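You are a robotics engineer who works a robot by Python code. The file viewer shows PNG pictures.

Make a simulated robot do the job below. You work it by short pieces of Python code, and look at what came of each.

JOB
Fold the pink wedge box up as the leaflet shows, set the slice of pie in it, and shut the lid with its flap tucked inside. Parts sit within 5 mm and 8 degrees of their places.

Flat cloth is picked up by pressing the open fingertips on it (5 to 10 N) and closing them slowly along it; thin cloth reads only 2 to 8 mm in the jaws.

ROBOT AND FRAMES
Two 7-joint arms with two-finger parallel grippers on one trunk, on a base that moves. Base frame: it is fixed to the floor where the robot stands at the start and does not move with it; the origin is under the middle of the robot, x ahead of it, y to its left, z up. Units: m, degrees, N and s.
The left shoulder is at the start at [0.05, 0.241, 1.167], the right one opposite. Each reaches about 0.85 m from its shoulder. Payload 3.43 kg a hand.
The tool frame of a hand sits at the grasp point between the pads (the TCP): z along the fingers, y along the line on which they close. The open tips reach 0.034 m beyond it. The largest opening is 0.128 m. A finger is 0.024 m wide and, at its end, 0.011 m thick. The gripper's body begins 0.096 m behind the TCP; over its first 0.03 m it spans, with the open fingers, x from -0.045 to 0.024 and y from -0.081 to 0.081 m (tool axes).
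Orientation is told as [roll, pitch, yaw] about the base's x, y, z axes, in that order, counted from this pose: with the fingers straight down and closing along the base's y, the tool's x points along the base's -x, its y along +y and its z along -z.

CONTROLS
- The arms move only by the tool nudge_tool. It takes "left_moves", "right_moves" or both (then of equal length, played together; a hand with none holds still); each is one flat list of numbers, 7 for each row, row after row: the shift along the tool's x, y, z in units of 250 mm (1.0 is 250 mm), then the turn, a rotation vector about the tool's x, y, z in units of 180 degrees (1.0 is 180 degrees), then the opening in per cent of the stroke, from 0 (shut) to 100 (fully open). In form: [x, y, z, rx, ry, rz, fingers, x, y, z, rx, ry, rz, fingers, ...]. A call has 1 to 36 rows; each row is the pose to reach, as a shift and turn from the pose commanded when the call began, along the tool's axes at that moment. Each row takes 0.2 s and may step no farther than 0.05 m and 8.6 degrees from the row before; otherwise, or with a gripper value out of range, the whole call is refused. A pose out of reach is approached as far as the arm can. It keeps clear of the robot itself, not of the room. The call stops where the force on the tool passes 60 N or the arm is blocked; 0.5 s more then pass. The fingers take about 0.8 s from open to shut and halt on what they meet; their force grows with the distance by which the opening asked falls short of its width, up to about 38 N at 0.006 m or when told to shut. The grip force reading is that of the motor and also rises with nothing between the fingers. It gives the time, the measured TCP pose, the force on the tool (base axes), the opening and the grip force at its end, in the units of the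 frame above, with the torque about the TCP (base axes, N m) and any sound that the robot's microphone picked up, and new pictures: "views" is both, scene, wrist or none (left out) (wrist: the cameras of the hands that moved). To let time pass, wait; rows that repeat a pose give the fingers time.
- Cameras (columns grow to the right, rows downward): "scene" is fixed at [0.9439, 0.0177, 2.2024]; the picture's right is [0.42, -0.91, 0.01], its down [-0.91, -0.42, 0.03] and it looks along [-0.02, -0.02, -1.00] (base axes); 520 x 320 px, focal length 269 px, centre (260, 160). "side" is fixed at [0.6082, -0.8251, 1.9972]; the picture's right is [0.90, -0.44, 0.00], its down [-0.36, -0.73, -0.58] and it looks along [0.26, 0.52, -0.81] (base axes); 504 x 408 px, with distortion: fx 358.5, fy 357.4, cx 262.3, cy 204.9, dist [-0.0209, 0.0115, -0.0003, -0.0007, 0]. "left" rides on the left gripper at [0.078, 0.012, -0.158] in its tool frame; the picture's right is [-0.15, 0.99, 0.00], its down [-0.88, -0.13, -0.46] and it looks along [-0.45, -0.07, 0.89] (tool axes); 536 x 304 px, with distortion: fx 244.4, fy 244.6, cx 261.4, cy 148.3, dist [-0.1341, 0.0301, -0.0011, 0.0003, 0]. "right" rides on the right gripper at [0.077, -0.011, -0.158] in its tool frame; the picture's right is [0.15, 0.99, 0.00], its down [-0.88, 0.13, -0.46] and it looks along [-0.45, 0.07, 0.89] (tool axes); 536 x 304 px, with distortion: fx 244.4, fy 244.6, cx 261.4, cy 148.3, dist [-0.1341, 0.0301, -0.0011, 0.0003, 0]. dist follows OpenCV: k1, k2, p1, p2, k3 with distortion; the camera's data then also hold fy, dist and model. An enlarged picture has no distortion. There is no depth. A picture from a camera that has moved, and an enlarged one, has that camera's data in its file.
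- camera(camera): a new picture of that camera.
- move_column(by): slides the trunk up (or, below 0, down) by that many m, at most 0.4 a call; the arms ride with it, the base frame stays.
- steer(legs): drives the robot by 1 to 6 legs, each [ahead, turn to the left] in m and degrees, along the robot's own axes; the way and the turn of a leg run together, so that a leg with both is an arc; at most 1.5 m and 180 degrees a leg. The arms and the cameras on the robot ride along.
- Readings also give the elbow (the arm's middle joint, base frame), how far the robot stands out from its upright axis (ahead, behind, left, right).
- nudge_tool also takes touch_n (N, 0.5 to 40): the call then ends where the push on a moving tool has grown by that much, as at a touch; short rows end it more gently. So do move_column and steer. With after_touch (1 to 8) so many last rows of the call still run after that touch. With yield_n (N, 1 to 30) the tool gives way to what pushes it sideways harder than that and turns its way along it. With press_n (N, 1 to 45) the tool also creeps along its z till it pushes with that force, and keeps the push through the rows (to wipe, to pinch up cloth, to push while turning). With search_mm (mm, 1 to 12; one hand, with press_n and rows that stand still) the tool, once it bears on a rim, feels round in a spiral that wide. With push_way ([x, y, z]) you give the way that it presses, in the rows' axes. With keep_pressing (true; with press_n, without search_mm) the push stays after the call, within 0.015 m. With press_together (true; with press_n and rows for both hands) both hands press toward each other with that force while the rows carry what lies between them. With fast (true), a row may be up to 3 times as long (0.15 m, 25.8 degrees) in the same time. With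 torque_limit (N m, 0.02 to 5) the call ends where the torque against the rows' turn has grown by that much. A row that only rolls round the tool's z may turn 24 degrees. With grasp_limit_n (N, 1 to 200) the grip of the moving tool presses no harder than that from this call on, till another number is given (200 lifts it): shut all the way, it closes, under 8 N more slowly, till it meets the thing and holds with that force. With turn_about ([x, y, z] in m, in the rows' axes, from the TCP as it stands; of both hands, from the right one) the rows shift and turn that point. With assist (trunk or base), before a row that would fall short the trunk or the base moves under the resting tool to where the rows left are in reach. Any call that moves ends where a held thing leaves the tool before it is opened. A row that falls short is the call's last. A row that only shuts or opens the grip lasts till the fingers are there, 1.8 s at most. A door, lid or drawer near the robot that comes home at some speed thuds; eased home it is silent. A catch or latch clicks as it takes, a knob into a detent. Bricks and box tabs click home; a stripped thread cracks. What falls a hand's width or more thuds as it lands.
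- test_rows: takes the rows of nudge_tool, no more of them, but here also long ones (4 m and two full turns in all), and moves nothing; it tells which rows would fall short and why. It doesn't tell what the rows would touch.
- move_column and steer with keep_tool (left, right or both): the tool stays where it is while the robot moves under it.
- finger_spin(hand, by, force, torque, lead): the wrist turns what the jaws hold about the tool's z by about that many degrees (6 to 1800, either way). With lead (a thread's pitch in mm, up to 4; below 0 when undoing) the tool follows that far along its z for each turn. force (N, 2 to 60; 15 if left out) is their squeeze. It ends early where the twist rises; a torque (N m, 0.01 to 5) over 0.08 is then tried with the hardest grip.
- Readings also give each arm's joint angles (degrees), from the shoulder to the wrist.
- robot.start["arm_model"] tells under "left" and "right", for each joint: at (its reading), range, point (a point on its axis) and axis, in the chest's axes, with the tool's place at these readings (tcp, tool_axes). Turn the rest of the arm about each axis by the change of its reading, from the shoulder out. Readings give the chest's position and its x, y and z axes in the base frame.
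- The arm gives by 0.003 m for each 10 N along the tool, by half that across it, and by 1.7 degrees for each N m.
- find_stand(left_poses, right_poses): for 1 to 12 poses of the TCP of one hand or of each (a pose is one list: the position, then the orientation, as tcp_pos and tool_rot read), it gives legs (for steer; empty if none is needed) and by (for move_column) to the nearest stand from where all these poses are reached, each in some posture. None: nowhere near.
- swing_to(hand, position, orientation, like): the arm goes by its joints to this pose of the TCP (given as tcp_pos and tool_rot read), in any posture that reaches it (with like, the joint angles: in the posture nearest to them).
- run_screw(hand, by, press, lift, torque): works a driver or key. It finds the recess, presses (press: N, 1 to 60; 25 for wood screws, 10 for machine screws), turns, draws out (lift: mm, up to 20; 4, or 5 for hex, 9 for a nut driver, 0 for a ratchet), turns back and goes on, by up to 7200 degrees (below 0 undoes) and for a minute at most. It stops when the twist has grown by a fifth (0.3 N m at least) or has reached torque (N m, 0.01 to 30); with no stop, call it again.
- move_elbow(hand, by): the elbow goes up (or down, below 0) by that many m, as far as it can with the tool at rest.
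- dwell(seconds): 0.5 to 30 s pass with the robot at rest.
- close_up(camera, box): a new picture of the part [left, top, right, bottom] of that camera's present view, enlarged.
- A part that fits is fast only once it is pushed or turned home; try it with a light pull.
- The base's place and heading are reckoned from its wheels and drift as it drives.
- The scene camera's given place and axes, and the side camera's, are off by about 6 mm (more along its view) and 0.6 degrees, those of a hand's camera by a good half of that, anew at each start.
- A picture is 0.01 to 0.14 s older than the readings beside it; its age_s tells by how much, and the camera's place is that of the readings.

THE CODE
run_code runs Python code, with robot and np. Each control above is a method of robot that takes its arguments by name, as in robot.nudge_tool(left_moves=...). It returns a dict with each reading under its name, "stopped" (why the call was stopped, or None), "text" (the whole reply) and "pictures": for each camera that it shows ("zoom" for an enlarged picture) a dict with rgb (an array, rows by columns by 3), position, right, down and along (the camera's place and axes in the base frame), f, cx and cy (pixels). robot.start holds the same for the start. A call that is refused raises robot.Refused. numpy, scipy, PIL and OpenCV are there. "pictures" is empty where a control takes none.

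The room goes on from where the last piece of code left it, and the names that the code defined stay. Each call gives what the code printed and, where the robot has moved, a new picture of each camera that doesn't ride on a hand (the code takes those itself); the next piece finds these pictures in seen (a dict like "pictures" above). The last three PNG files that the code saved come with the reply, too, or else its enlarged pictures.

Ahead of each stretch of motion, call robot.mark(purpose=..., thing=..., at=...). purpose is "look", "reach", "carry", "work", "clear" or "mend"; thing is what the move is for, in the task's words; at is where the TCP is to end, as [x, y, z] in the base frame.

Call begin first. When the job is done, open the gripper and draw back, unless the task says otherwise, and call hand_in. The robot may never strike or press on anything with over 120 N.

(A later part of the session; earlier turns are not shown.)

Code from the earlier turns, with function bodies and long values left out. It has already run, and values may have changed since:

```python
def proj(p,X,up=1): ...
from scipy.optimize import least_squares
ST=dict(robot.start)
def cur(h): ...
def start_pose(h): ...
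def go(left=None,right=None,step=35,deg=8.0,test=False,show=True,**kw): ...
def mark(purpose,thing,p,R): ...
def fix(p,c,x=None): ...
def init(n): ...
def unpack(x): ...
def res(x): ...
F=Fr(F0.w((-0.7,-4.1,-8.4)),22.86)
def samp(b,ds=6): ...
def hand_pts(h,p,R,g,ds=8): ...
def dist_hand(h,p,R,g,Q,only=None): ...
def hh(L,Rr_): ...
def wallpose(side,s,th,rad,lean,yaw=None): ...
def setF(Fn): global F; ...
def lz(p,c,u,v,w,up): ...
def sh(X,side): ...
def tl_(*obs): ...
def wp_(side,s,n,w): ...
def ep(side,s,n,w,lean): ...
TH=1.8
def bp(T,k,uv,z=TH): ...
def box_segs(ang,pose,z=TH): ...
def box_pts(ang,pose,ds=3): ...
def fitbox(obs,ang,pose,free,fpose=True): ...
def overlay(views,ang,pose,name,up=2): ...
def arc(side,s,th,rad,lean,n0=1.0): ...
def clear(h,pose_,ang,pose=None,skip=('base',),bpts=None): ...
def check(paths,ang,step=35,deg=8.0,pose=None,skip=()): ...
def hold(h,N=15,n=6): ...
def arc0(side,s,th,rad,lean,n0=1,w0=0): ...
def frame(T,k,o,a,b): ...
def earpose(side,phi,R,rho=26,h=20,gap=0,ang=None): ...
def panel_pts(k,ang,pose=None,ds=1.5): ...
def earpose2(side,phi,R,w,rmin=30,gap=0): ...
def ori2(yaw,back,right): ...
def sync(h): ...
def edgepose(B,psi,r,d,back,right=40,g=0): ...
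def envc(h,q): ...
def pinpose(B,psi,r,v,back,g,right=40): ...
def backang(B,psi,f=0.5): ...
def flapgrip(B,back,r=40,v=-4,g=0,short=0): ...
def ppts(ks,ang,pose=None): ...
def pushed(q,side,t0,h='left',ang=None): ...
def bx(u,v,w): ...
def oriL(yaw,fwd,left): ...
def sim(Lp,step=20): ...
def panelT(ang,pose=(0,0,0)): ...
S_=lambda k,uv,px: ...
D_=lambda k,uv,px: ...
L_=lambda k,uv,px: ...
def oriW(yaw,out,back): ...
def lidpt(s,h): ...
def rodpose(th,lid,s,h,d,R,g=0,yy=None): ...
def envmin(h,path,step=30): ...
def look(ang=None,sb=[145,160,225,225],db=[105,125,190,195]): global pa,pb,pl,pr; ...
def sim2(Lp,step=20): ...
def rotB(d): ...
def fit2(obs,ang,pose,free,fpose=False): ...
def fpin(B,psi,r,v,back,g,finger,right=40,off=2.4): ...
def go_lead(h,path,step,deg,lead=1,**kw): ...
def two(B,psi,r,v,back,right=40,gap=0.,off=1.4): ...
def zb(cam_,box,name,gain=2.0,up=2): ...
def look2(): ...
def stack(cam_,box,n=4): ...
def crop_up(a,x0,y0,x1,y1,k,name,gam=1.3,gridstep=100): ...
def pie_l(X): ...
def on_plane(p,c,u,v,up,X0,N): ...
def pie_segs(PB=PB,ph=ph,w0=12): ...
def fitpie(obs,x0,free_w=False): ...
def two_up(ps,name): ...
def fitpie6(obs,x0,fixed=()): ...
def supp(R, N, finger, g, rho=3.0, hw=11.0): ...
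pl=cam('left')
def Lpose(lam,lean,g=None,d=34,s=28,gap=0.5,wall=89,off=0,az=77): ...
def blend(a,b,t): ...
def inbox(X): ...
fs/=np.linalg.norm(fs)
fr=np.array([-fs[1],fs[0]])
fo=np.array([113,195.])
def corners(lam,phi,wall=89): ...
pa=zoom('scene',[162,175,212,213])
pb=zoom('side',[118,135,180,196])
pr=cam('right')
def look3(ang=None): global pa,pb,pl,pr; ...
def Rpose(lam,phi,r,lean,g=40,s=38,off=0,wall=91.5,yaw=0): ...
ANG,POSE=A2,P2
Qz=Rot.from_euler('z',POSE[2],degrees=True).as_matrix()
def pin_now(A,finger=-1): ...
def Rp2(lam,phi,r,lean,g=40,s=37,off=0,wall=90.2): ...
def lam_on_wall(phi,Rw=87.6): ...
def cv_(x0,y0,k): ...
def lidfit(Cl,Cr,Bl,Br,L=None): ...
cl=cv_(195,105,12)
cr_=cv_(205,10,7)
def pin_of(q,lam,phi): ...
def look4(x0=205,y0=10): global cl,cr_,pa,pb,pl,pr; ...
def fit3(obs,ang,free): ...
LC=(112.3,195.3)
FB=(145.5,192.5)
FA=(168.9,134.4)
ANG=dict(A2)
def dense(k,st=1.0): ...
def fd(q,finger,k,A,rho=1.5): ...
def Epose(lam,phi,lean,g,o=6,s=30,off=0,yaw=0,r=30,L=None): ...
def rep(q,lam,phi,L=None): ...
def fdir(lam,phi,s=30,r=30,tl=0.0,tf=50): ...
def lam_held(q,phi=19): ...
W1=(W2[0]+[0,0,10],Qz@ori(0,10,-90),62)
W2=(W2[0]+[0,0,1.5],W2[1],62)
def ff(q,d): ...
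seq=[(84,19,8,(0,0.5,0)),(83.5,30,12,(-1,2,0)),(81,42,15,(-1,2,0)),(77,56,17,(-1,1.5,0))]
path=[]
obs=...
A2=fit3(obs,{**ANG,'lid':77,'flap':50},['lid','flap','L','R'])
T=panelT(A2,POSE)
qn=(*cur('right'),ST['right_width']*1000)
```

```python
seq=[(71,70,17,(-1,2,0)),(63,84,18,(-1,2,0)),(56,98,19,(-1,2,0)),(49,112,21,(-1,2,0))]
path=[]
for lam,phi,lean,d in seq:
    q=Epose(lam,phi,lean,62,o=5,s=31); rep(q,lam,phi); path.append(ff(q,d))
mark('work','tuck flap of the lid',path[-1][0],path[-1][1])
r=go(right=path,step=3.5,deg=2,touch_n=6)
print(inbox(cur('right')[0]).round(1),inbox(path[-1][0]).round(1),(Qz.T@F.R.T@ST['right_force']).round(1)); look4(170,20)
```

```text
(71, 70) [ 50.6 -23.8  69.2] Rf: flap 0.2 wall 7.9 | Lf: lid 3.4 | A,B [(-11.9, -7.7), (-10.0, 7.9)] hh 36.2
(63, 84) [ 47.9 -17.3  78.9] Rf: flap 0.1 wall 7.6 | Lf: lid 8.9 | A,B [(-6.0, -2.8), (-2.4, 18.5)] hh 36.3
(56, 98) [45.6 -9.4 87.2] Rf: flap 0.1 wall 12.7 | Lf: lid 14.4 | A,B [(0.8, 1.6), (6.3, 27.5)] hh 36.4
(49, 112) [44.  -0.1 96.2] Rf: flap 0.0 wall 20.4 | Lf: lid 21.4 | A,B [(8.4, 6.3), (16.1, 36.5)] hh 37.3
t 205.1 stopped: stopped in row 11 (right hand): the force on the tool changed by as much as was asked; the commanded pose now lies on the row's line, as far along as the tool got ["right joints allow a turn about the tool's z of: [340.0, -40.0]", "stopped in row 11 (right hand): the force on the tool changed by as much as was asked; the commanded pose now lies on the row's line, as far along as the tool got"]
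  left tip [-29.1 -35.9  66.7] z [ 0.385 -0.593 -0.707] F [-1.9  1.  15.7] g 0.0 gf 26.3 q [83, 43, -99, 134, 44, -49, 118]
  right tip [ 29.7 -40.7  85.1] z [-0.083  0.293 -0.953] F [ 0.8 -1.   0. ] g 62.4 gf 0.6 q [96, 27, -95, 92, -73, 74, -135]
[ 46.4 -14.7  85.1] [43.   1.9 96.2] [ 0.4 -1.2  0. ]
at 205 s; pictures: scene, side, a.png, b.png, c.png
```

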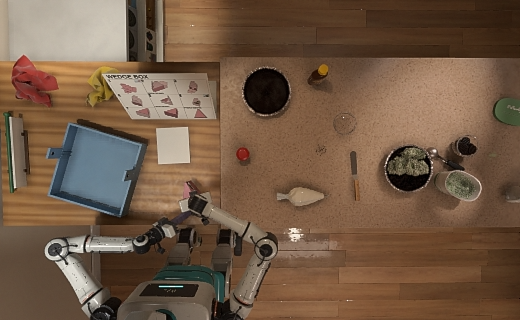

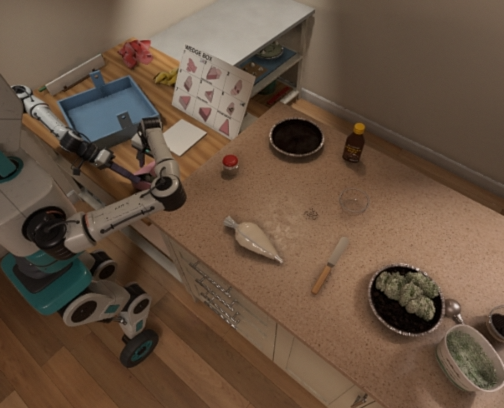

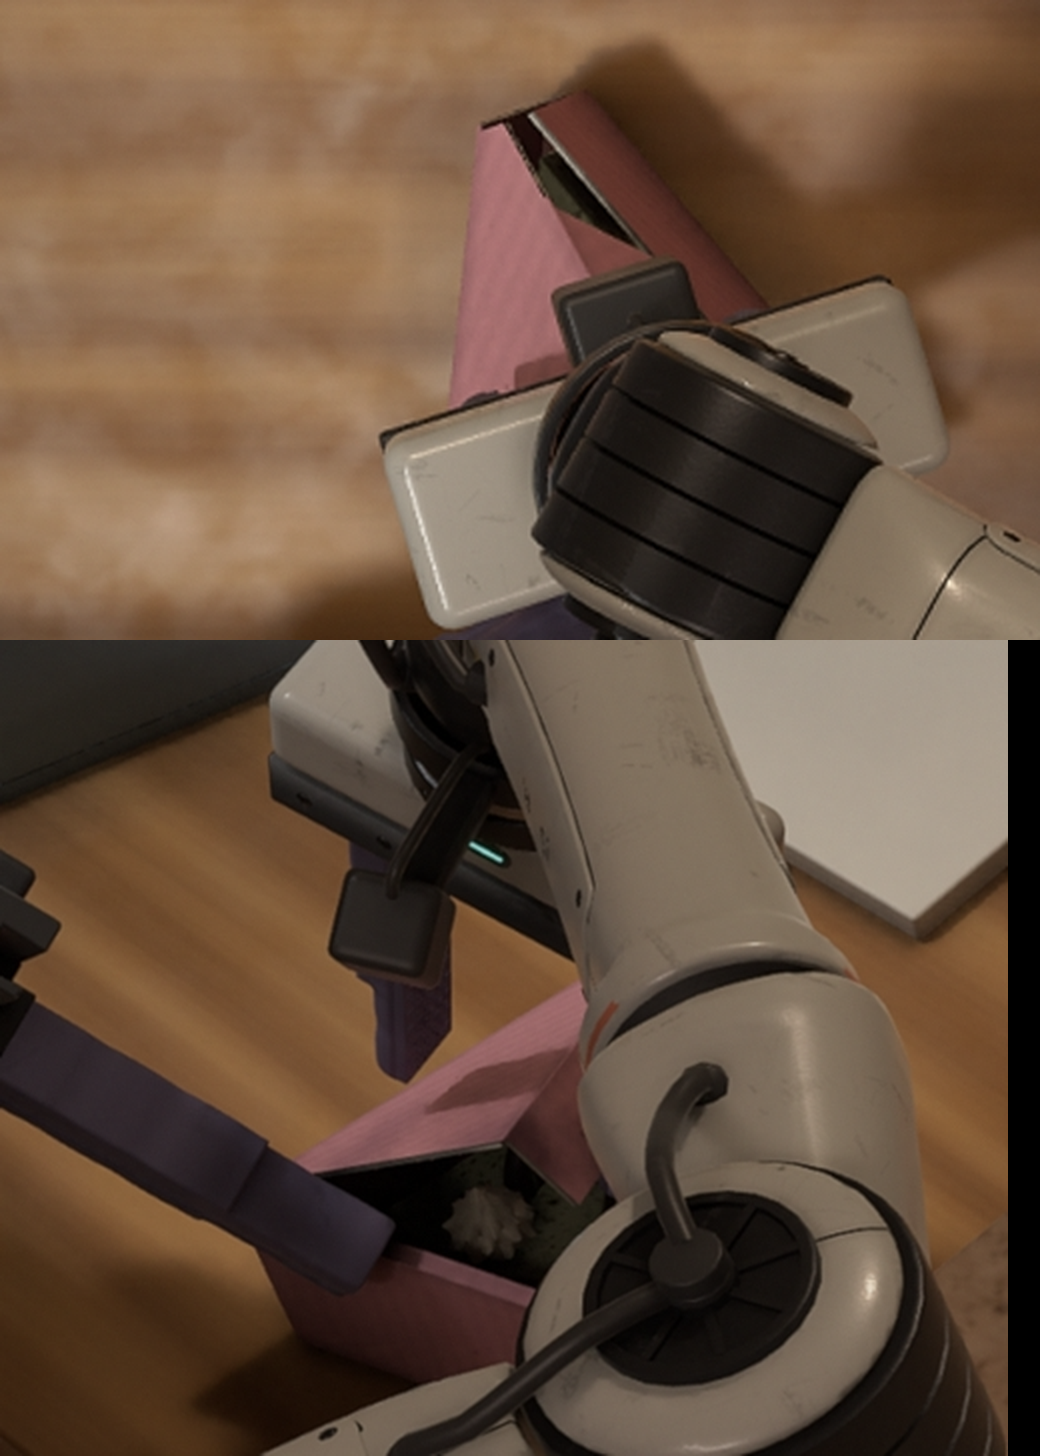

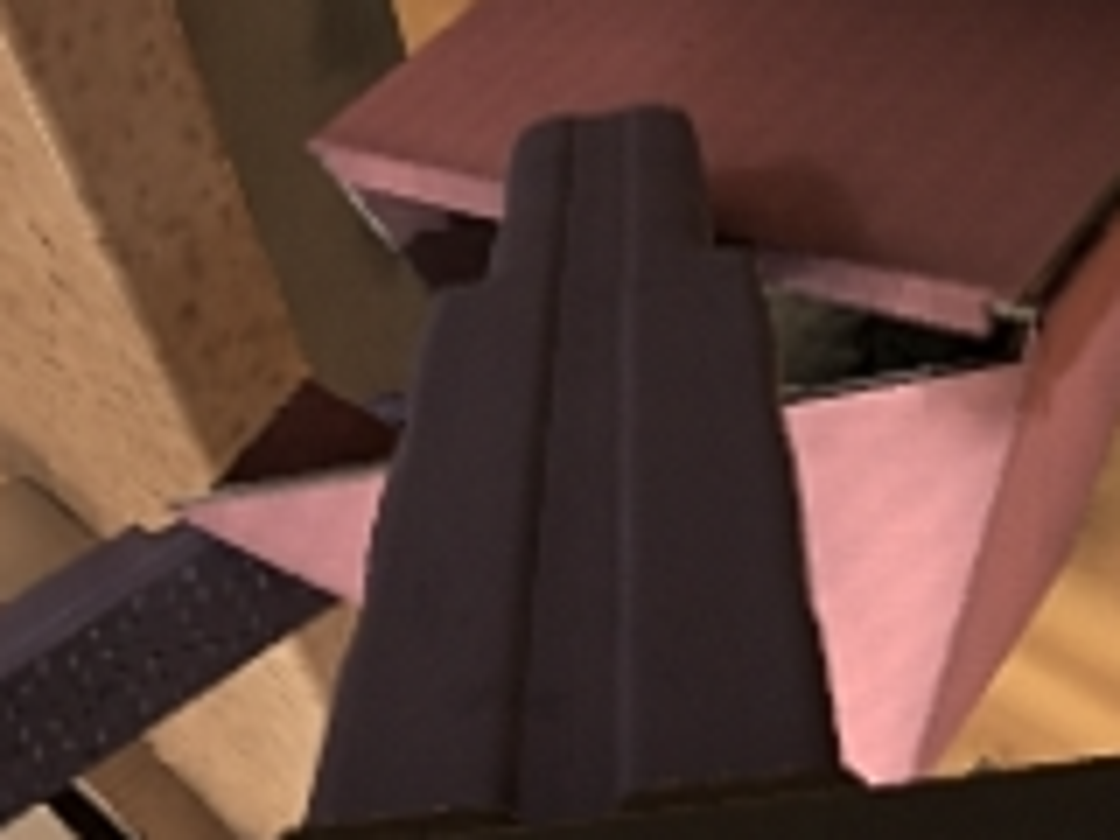

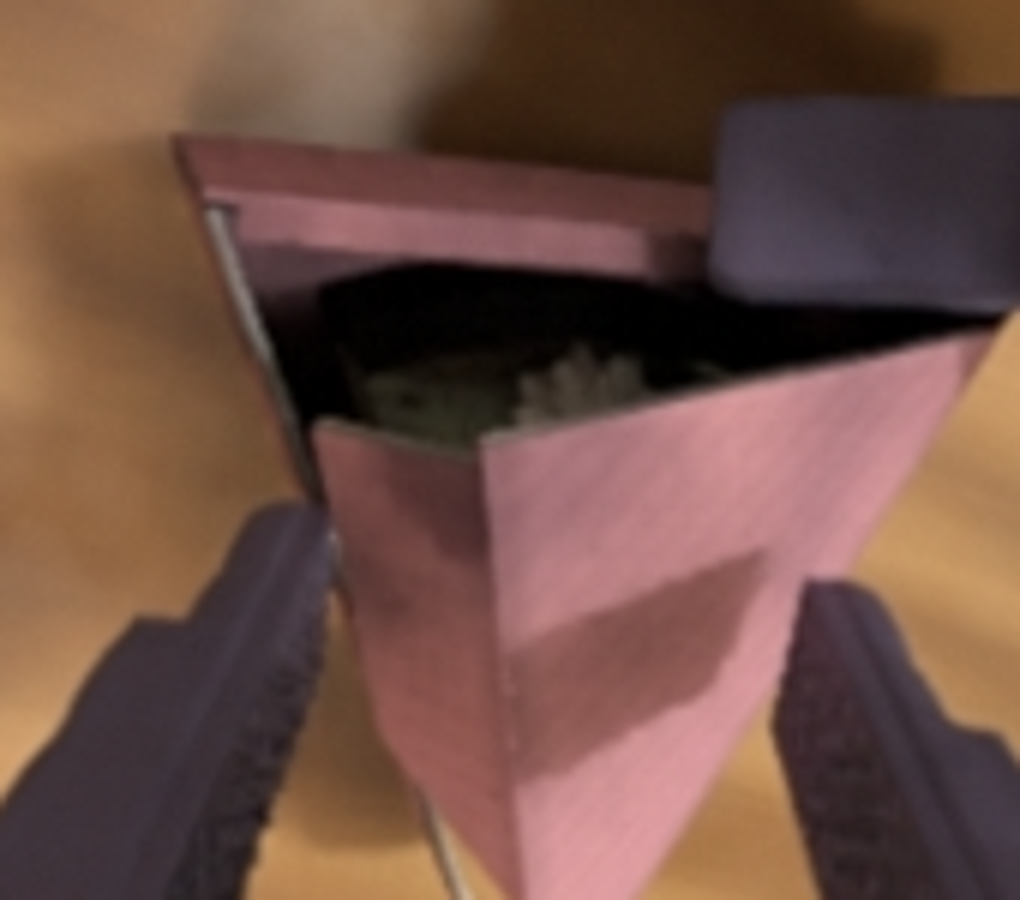

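```python
obs=[(pa,'scene','flap',(149.5,100.7),0,(547,200)),(pa,'scene','flap',FA,0,(645,255)),
     (pb,'side','lid',LC,0,(503,1141-640)),(pb,'side','flap',FB,0,(582,1203-640)),(pl,'left','lid',LC,0,cl(172,512)),(pl,'left','flap',FB,TH,cl(306,378)),
     (pr,'right','lid',LC,0,cr_(482,442)),(pr,'right','flap',FB,0,cr_(313,424)),(pr,'right','flap',FA,0,cr_(380,745)),
     (pa,'scene','R',(154.4,-64.7),0.9,(532,113)),(pa,'scene','L',(154.2,64.2),0,(478,127))]
A2=fit3(obs,{**ANG,'lid':60,'flap':88},['lid','flap','L','R'])
qn=(*cur('right'),ST['right_width']*1000); rep(qn,round(A2['lid'],1),round(A2['flap'],1))
T=panelT(A2,POSE); print([((bp(T,'flap',fo+fs*s+fr*30,0)-qn[0])@qn[1]).round(1) for s in(28,31,34)])
print(inbox(start_pose('right')[0]))
for lam,phi,lean,g,yaw in[(50,110,21,62,0),(48,118,26,50,0),(46,126,31,40,-3),(45,134,35,32,-5),(44,145,38,25,-8),(44,155,40,19,-10),(42,160,40,15,-12),(40,165,40,12,-12)]:
    q=Epose(lam,phi,lean,g,o=4,s=31,yaw=yaw); rep(q,lam,phi); print('    ',*fdir(lam,phi,tl=5,tf=30+(phi-90)*0.25))
zb('scene',[168,176,202,198],'a.png',1.4)
```

```text
{'lid': 62.7, 'flap': 85.7, 'L': 86.0, 'R': 90.4} [1.6 6.8 1.9 1.1 2.  1.7 2.  1.5 1.1 0.1 3.1]
(np.float64(62.7), np.float64(85.7)) [ 46.4 -14.7  85.1] Rf: flap -1.4 wall 12.6 | Lf: lid 15.0 | A,B [(-5.2, -2.9), (-1.6, 18.6)] hh 36.7
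[array([ 11.1, -29.9,  -6.8]), array([  8.4, -29.4,  -5.4]), array([  5.8, -28.9,  -4. ])]
[ 46.3987 -14.6681  85.1107]
(50, 110) [44.1 -1.9 96. ] Rf: flap 0.0 wall 20.2 | Lf: lid 21.0 | A,B [(7.3, 5.6), (14.6, 35.2)] hh 37.5
     [ 31.8 -33.4  91.4] [-0.4  1.  -0.4]
(48, 118) [43.2 -3.  98. ] Rf: flap -0.1 wall 21.7 | Lf: lid 15.5 | A,B [(11.6, 6.7), (19.6, 37.5)] hh 37.0
     [ 30.8 -28.6  93.4] [-0.4  1.1 -0.4]
(46, 126) [43.5 -3.4 99.5] Rf: flap -0.3 wall 23.7 | Lf: lid 11.1 | A,B [(16.0, 8.1), (24.7, 40.0)] hh 37.5
     [ 30.1 -23.5  95.6] [-0.4  1.2 -0.5]
(45, 134) [43.2 -2.7 99.7] Rf: flap -0.4 wall 25.7 | Lf: lid 7.3 | A,B [(20.3, 9.0), (29.3, 41.5)] hh 35.2
     [ 29.5 -18.9  97. ] [-0.5  1.4 -0.7]
(44, 145) [ 43.1  -0.  100.1] Rf: flap -0.3 wall 29.5 | Lf: lid 5.5 | A,B [(25.9, 10.7), (35.2, 43.7)] hh 32.8
     [ 29.1 -12.7  99.1] [-0.5  1.7 -0.9]
(44, 155) [42.9  2.3 99.9] Rf: flap -0.3 wall 33.0 | Lf: lid 4.3 | A,B [(30.5, 12.4), (39.8, 45.3)] hh 30.8
     [ 29.1  -7.7 100.7] [-0.7  2.3 -1.4]
(42, 160) [ 43.4   4.  101.2] Rf: flap -0.2 wall 36.6 | Lf: lid 2.8 | A,B [(33.0, 14.5), (43.1, 48.5)] hh 31.2
     [ 29.8  -4.1 103.6] [-0.8  2.7 -1.8]
(40, 165) [ 44.    6.6 103.1] Rf: flap -0.4 wall 40.7 | Lf: lid 2.4 | A,B [(35.5, 16.6), (46.3, 51.5)] hh 32.6
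     [ 30.7  -0.4 106.4] [-1.1  3.4 -2.6]
at 205 s; pictures: a.png
```

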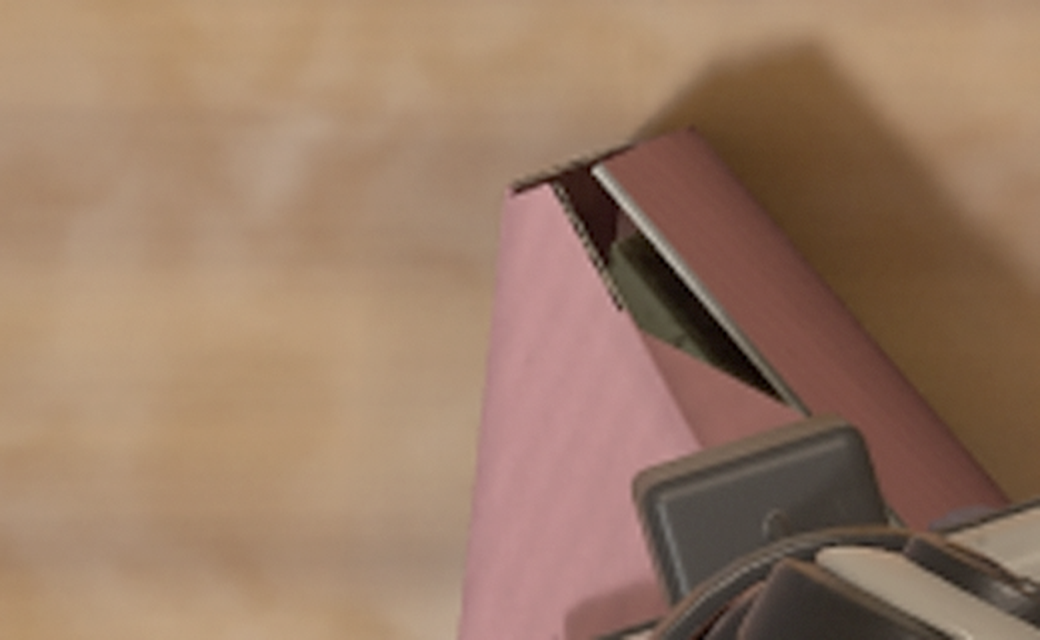

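```python
ob2=[o for i,o in enumerate(obs) if i not in(0,1)]
A2=fit3(ob2,{**ANG,'lid':60,'flap':88},['lid','flap','L','R'])
rep(qn,round(A2['lid'],1),round(A2['flap'],1),A2['L'])
A2=fit3(ob2,{**ANG,'lid':60,'flap':88},['lid','flap'])
rep(qn,round(A2['lid'],1),round(A2['flap'],1))
T=panelT(A2,POSE); print([((bp(T,'flap',fo+fs*s+fr*30,0)-qn[0])@qn[1]).round(1) for s in(28,31,34)])
for k,uv,z,px in[('lid',LC,0,(482,442)),('flap',FB,0,(313,424)),('flap',FA,0,(380,745)),('R',(24.4,-119.7),0.9,(213,208)),('base',(0,-62),0,(174,137))]:
    print(k,((proj(fix(pr,'right'),F.w(bp(T,k,uv,z)),2)-cr_(*px))*3).round())
overlay([(pa,'scene'),(pb,'side')],A2,POSE,'a.png',2)
zb('right',[205,80,275,170],'b.png',1.5)
```

```text
{'lid': 57.8, 'flap': 85.5, 'L': 89.5, 'R': 90.4} [1.2 0.8 0.6 0.1 1.2 1.2 0.2 0.1 0.9]
(np.float64(57.8), np.float64(85.5)) [ 46.4 -14.7  85.1] Rf: flap -0.6 wall 12.6 | Lf: lid 11.6 | A,B [(-5.5, 2.0), (-0.6, 26.6)] hh 36.7
{'lid': 58.2, 'flap': 85.3} [1.2 0.8 0.7 0.2 1.2 1.3 0.2 0.2 0.7]
(np.float64(58.2), np.float64(85.3)) [ 46.4 -14.7  85.1] Rf: flap -0.6 wall 12.6 | Lf: lid 11.6 | A,B [(-5.4, 1.9), (-0.5, 26.4)] hh 36.7
[array([ 12.1, -32. ,  -9.9]), array([  9.5, -31.5,  -8.5]), array([  6.9, -31.1,  -7.1])]
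lid [18. 15.]
flap [ 3. 18.]
flap [-2. -2.]
R [5. 6.]
base [ 5. 17.]
at 205 s; pictures: a.png, b.png
```

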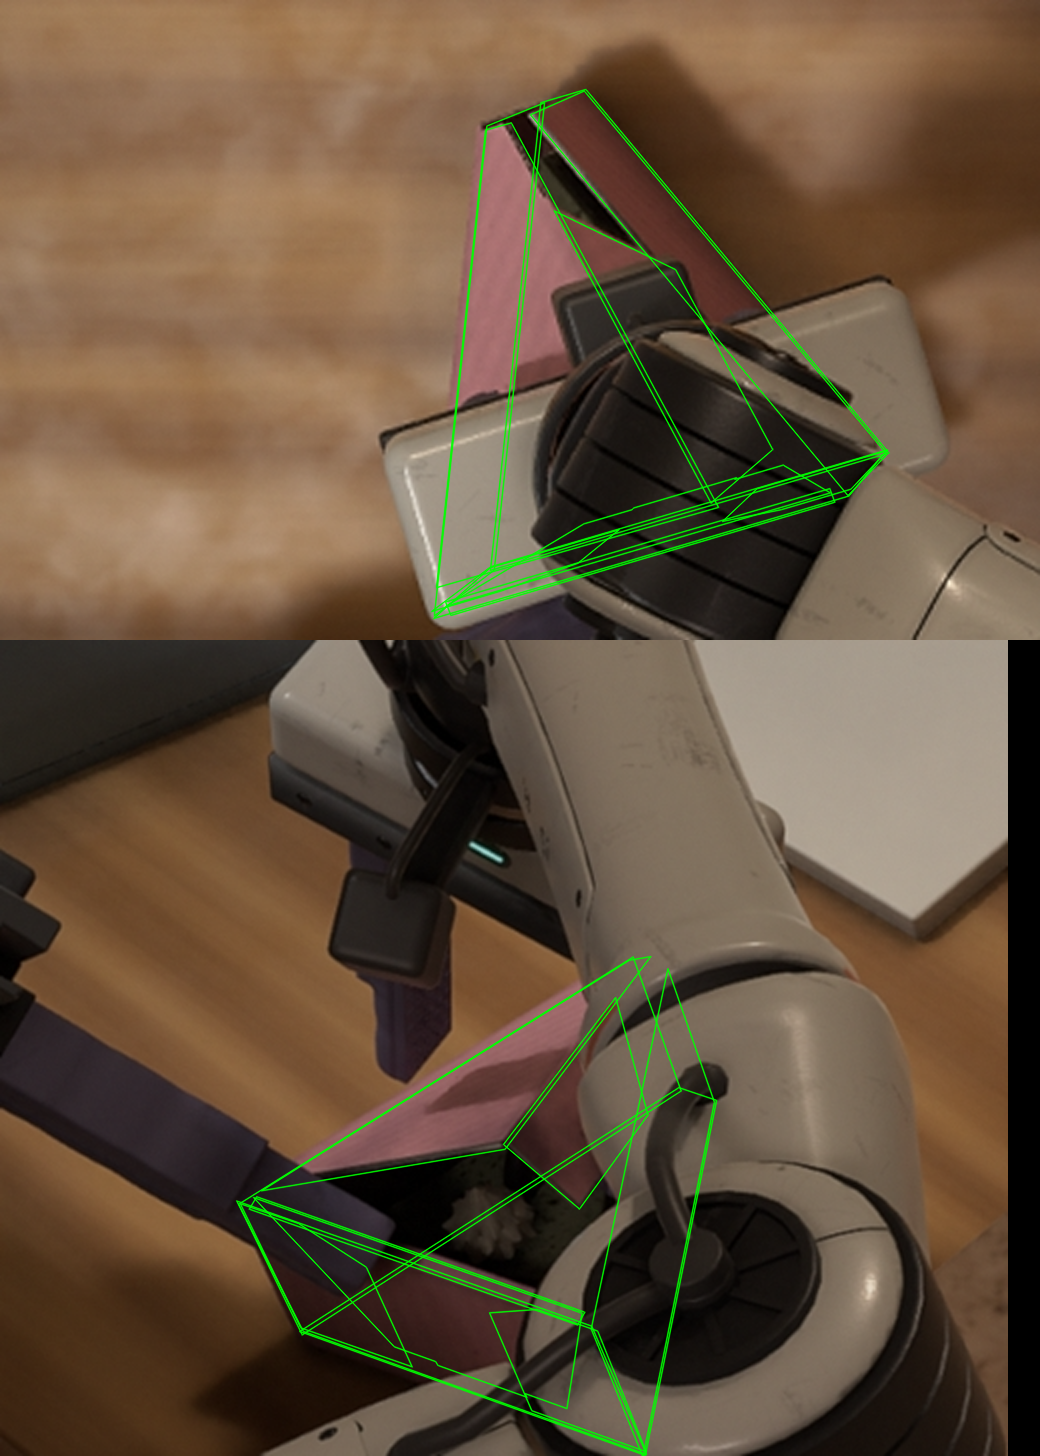

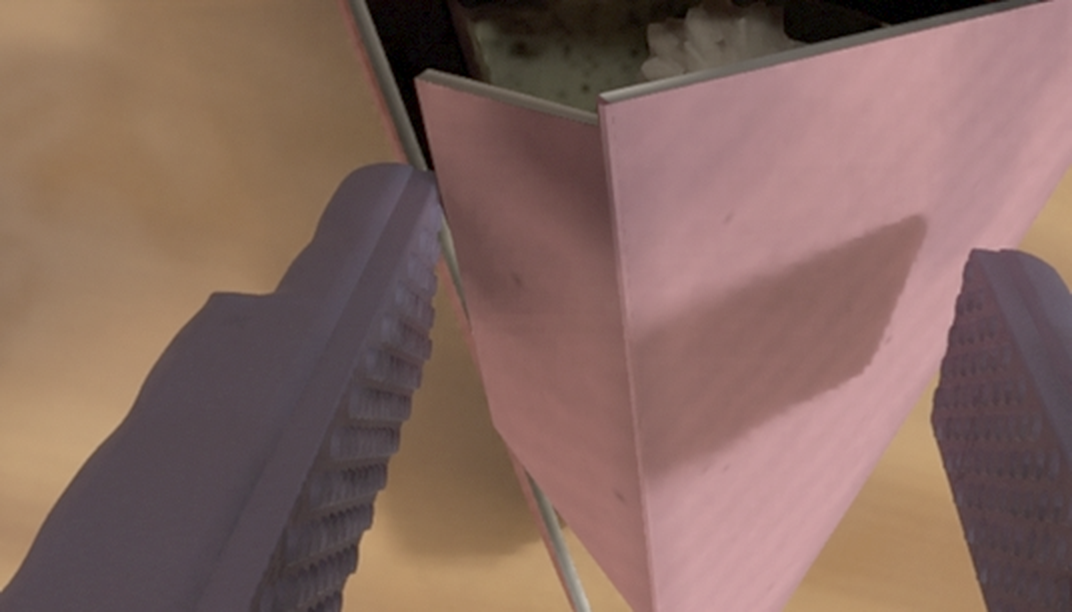

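```python
seq=[(54,94,20,53),(51,104,22,44),(51,111,23,41),(57,109,23,41),(63,106,23,41),(64,106,21,41)]
for lam,phi,lean,g in seq:
    q=Epose(lam,phi,lean,g,o=6.5,s=29); rep(q,lam,phi)
    T=panelT({**ANG,'lid':lam,'flap':phi},POSE); print('     A',inbox(bp(T,'flap',FA,TH)).round(1),'Lf',inbox(q[0]+q[1]@[11,g/2,-2.5]).round(1))
```

```text
(54, 94) [ 45.  -14.7  89.3] Rf: flap 0.1 wall 15.7 | Lf: lid 8.2 | A,B [(-1.1, 4.2), (5.0, 31.4)] hh 35.9
     A [ 73.8 -29.   67.1] Lf [ 34.    9.4 100.7]
(51, 104) [ 43.4 -13.2  91.1] Rf: flap 0.0 wall 18.0 | Lf: lid 4.0 | A,B [(4.1, 5.4), (11.2, 34.4)] hh 34.9
     A [ 71.8 -24.1  68.5] Lf [ 32.4   6.3 101.7]
(51, 111) [ 42.1 -11.2  90.2] Rf: flap 0.0 wall 17.1 | Lf: lid 3.0 | A,B [(7.7, 4.6), (14.7, 33.6)] hh 33.3
     A [ 70.5 -20.7  67.9] Lf [ 31.1   6.7 100.5]
(57, 109) [ 41.5 -14.4  82.1] Rf: flap 0.1 wall 9.0 | Lf: lid 0.2 | A,B [(6.5, -0.6), (11.6, 24.7)] hh 30.4
     A [ 70.7 -21.9  62.7] Lf [30.5  3.5 92.4]
(63, 106) [ 41.4 -17.3  73.7] Rf: flap 0.1 wall 0.6 | Lf: lid -2.3 | A,B [(5.2, -5.9), (8.6, 15.4)] hh 28.3
     A [ 71.4 -23.1  57.4] Lf [30.4  0.6 84. ]
(64, 106) [ 41.3 -17.5  71.5] Rf: flap 0.2 wall -0.6 | Lf: lid -3.3 | A,B [(5.3, -6.9), (8.4, 13.8)] hh 27.8
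     A [ 71.4 -23.   56.5] Lf [30.3  0.7 81.2]
at 205 s; pictures: none, as the robot has not moved
```

```python
seq=[(54,94,20,53),(51,104,22,45),(51.5,110,23,42),(57,109,23,42),(61.5,107,23,42)]
path=[ff(Epose(lam,phi,lean,g,o=6.5,s=29),(0,1,0)) for lam,phi,lean,g in seq]
rep(path[-1],61.5,107)
mark('work','tuck flap of the lid',path[-1][0],path[-1][1])
r=go_lead('right',path,3.2,2,lead=1,touch_n=5)
print(inbox(cur('right')[0]).round(1),inbox(path[-1][0]).round(1),(Qz.T@F.R.T@ST['right_force']).round(1)); look4(170,20)
```

```text
(61.5, 107) [ 41.3 -15.1  76. ] Rf: flap -0.8 wall 2.8 | Lf: lid -0.9 | A,B [(5.6, -4.6), (9.4, 17.7)] hh 29.0
t 206.6 stopped: stopped in row 4 (right hand): the force on the tool changed by as much as was asked; the commanded pose now lies on the row's line, as far along as the tool got ["right joints allow a turn about the tool's z of: [340.0, -30.0]", "stopped in row 4 (right hand): the force on the tool changed by as much as was asked; the commanded pose now lies on the row's line, as far along as the tool got"]
  left tip [-28.7 -38.5  65. ] z [ 0.385 -0.596 -0.704] F [-3.1 -1.5 16.1] g 0.0 gf 26.3 q [83, 43, -99, 134, 44, -49, 118]
  right tip [ 26.3 -33.6  93.6] z [-0.121  0.372 -0.92 ] F [-1.4  7.3  3.9] g 37.9 gf 21.7 q [94, 29, -93, 92, -69, 73, -137]
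[45.4 -6.9 93.6] [ 41.3 -15.1  76. ] [0.9 7.4 3.9]
at 207 s; pictures: scene, side, a.png, b.png, c.png
```

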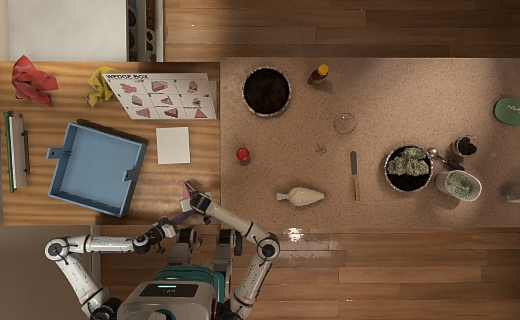

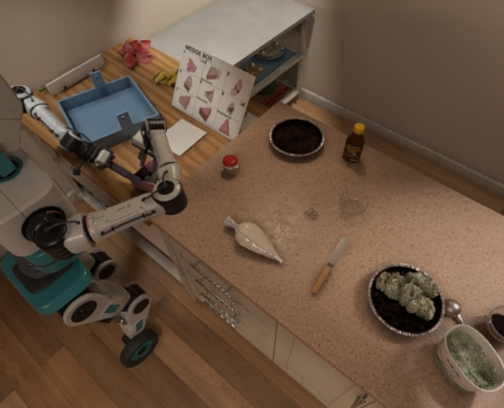

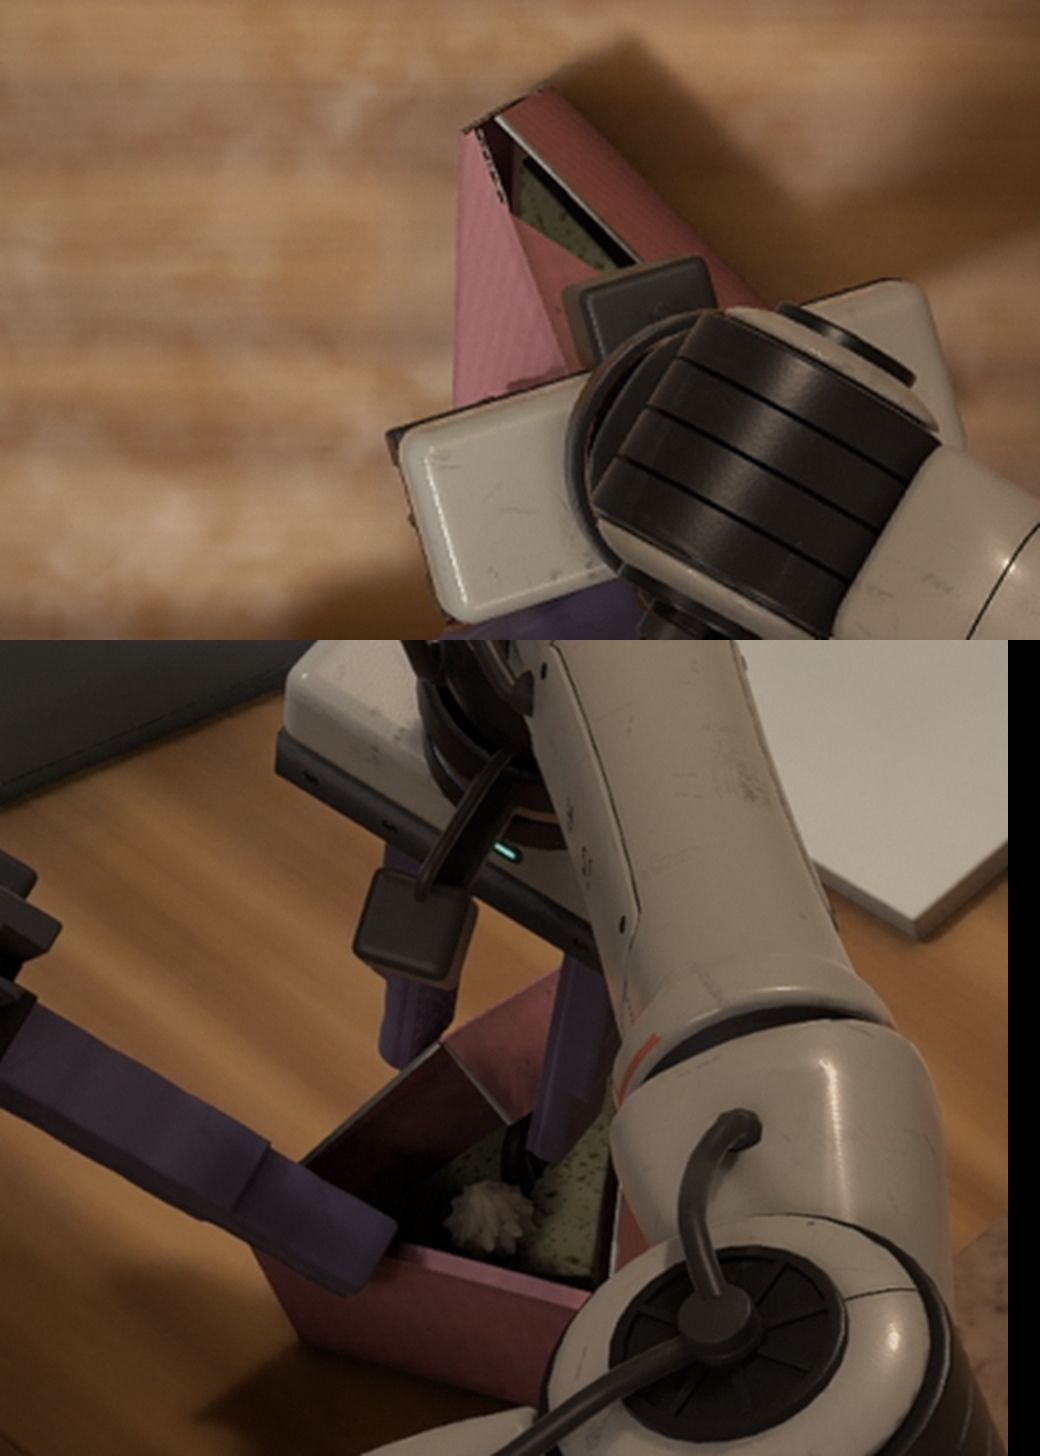

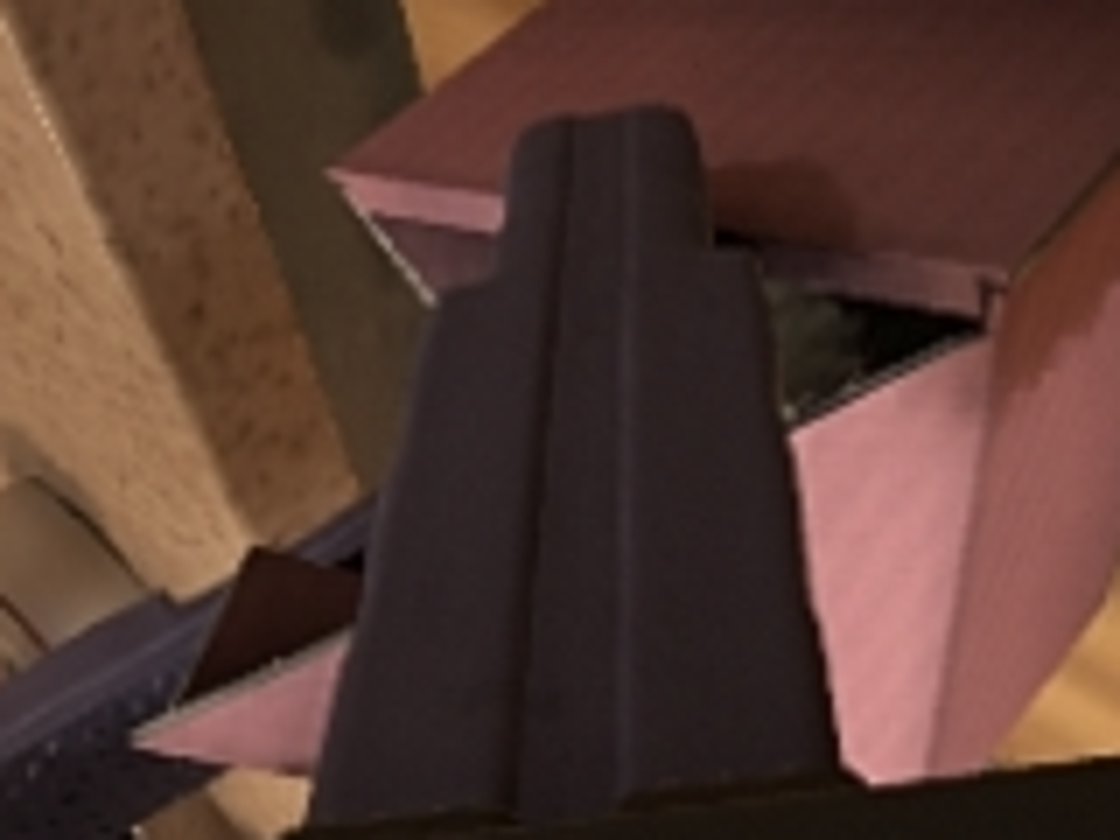

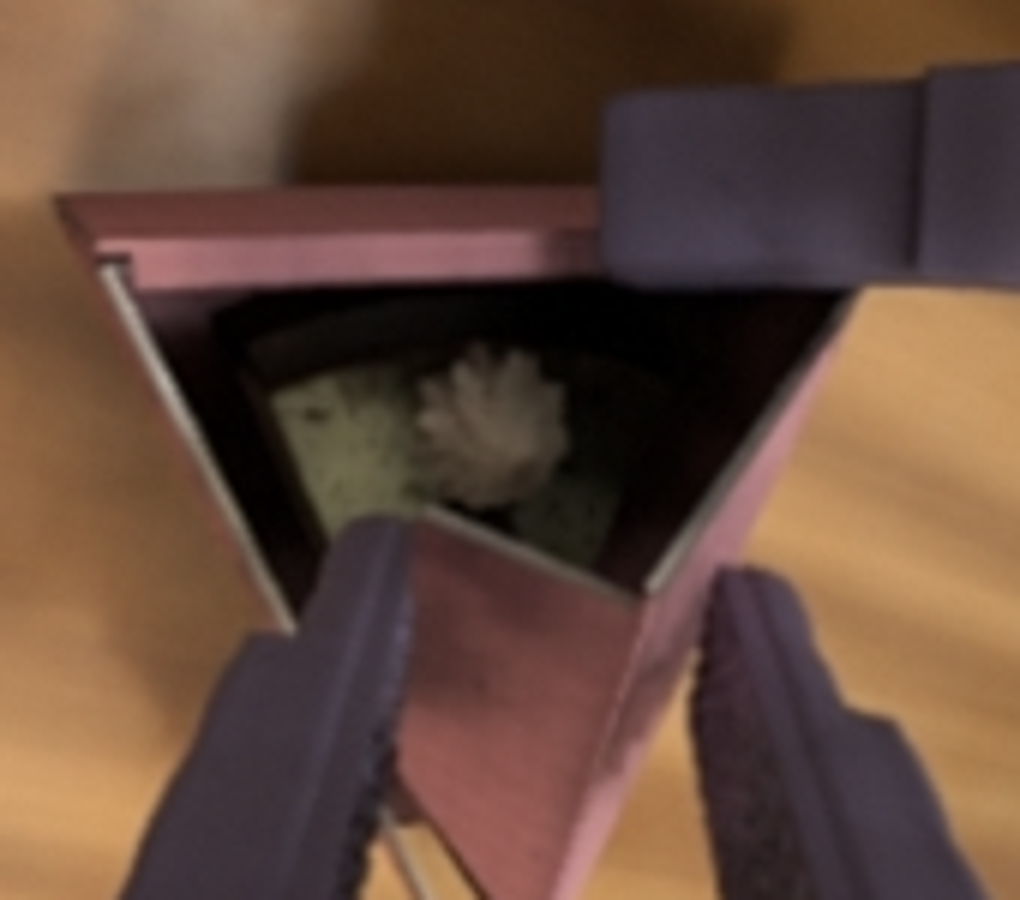

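```python
print(r['text'])
obs=[(pb,'side','lid',LC,0,(440,1041-640)),(pb,'side','flap',FB,0,(510,1124-640)),(pl,'left','lid',LC,0,cl(128,745)),(pl,'left','flap',FB,TH,cl(252,548)),
     (pr,'right','lid',LC,0,cr_(652,595)),(pr,'right','flap',FB,0,cr_(422,517)),
     (pa,'scene','R',(154.4,-64.7),0.9,(497,118)),(pa,'scene','L',(154.2,64.2),0,(460,134)),(pa,'scene','base',(130,-7),0,(553,85)),
     (pr,'right','R',(24.4,-119.7),0.9,cr_(110,268)),(pr,'right','base',(0,-62),0,cr_(60,212)),(pb,'side','base',(0,62),0,(299,1337-640)),(pl,'left','L',(24.2,119.2),0,cl(1003,292))]
def fit4(obs,ang,pose,free):
    def un(x): return {**ang,**dict(zip(free,x[3:]))},tuple(x[:3])
    def f(x):
        T=panelT(*un(x)); return np.concatenate([(proj(fix(p,c),F.w(bp(T,k,uv,z)),2)-np.array(px))/(p['f']*2)*(100 if c in('left','right') else 1400) for p,c,k,uv,z,px in obs])
    s=least_squares(f,list(pose)+[ang[k] for k in free]); print(s.x[:3].round(1),dict(zip(free,s.x[3:].round(1).tolist())),np.abs(s.fun).reshape(-1,2).max(1).round(1)); return un(s.x)
A3,P3=fit4(obs,{**ANG,'lid':40,'flap':90},POSE,['lid','flap','L','R'])
overlay([(pa,'scene'),(pb,'side')],A3,P3,'a.png',2); overlay([(pl,'left'),(pr,'right')],A3,P3,'b.png',2)
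zb('right',[220,95,310,195],'c.png',1.5)
```

```text
time: 206.6
left_tcp_pos: [0.5455, 0.1866, 0.9326]
left_tool_rot: [-43.2, -14.9, 40.4]
left_force: [-2.3, -2.6, 16.1]
left_still pressing with: 16
left_moment: [-0.05, -0.34, -0.02]
left_width: 0.0
left_finger_force: 26.3
left_joint angles: [83.3, 43.1, -99.4, 134.1, 44.2, -48.8, 117.8]
left_elbow: [0.2848, 0.5561, 1.1368]
right_tcp_pos: [0.623, 0.1888, 0.9685]
right_tool_rot: [23.0, 0.6, 39.5]
right_force: [-4.1, 6.2, 3.9]
right_moment: [0.54, 0.81, -0.46]
right_width: 0.0379
right_finger_force: 21.7
right_joint angles: [94.0, 29.2, -92.7, 91.5, -69.4, 73.1, -136.8]
right_elbow: [0.6431, -0.1792, 1.1837]
right joints allow a turn about the tool's z of: [340.0, -30.0]
trunk travel left (down, up): [-0.341, 0.06]
robot x, y, heading: [0.1928, 0.0377, 23.2]
stands out: [0.536, 0.28, 0.502, 0.436]
chest position: [0.188, 0.0373, 1.1692]
chest axes: [[0.9205, 0.3908, 0.0016], [-0.3908, 0.9205, -0.0005], [-0.0017, -0.0002, 1.0]]
stopped in row 4 (right hand): the force on the tool changed by as much as was asked; the commanded pose now lies on the row's line, as far along as the tool got
[-17.  -41.1  22.5] {'lid': 34.9, 'flap': 107.6, 'L': 93.7, 'R': 90.5} [0.9 1.1 2.2 1.7 1.8 1.4 0.6 1.2 1.9 1.2 0.6 1.7 0.6]
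at 207 s; pictures: a.png, b.png, c.png
```

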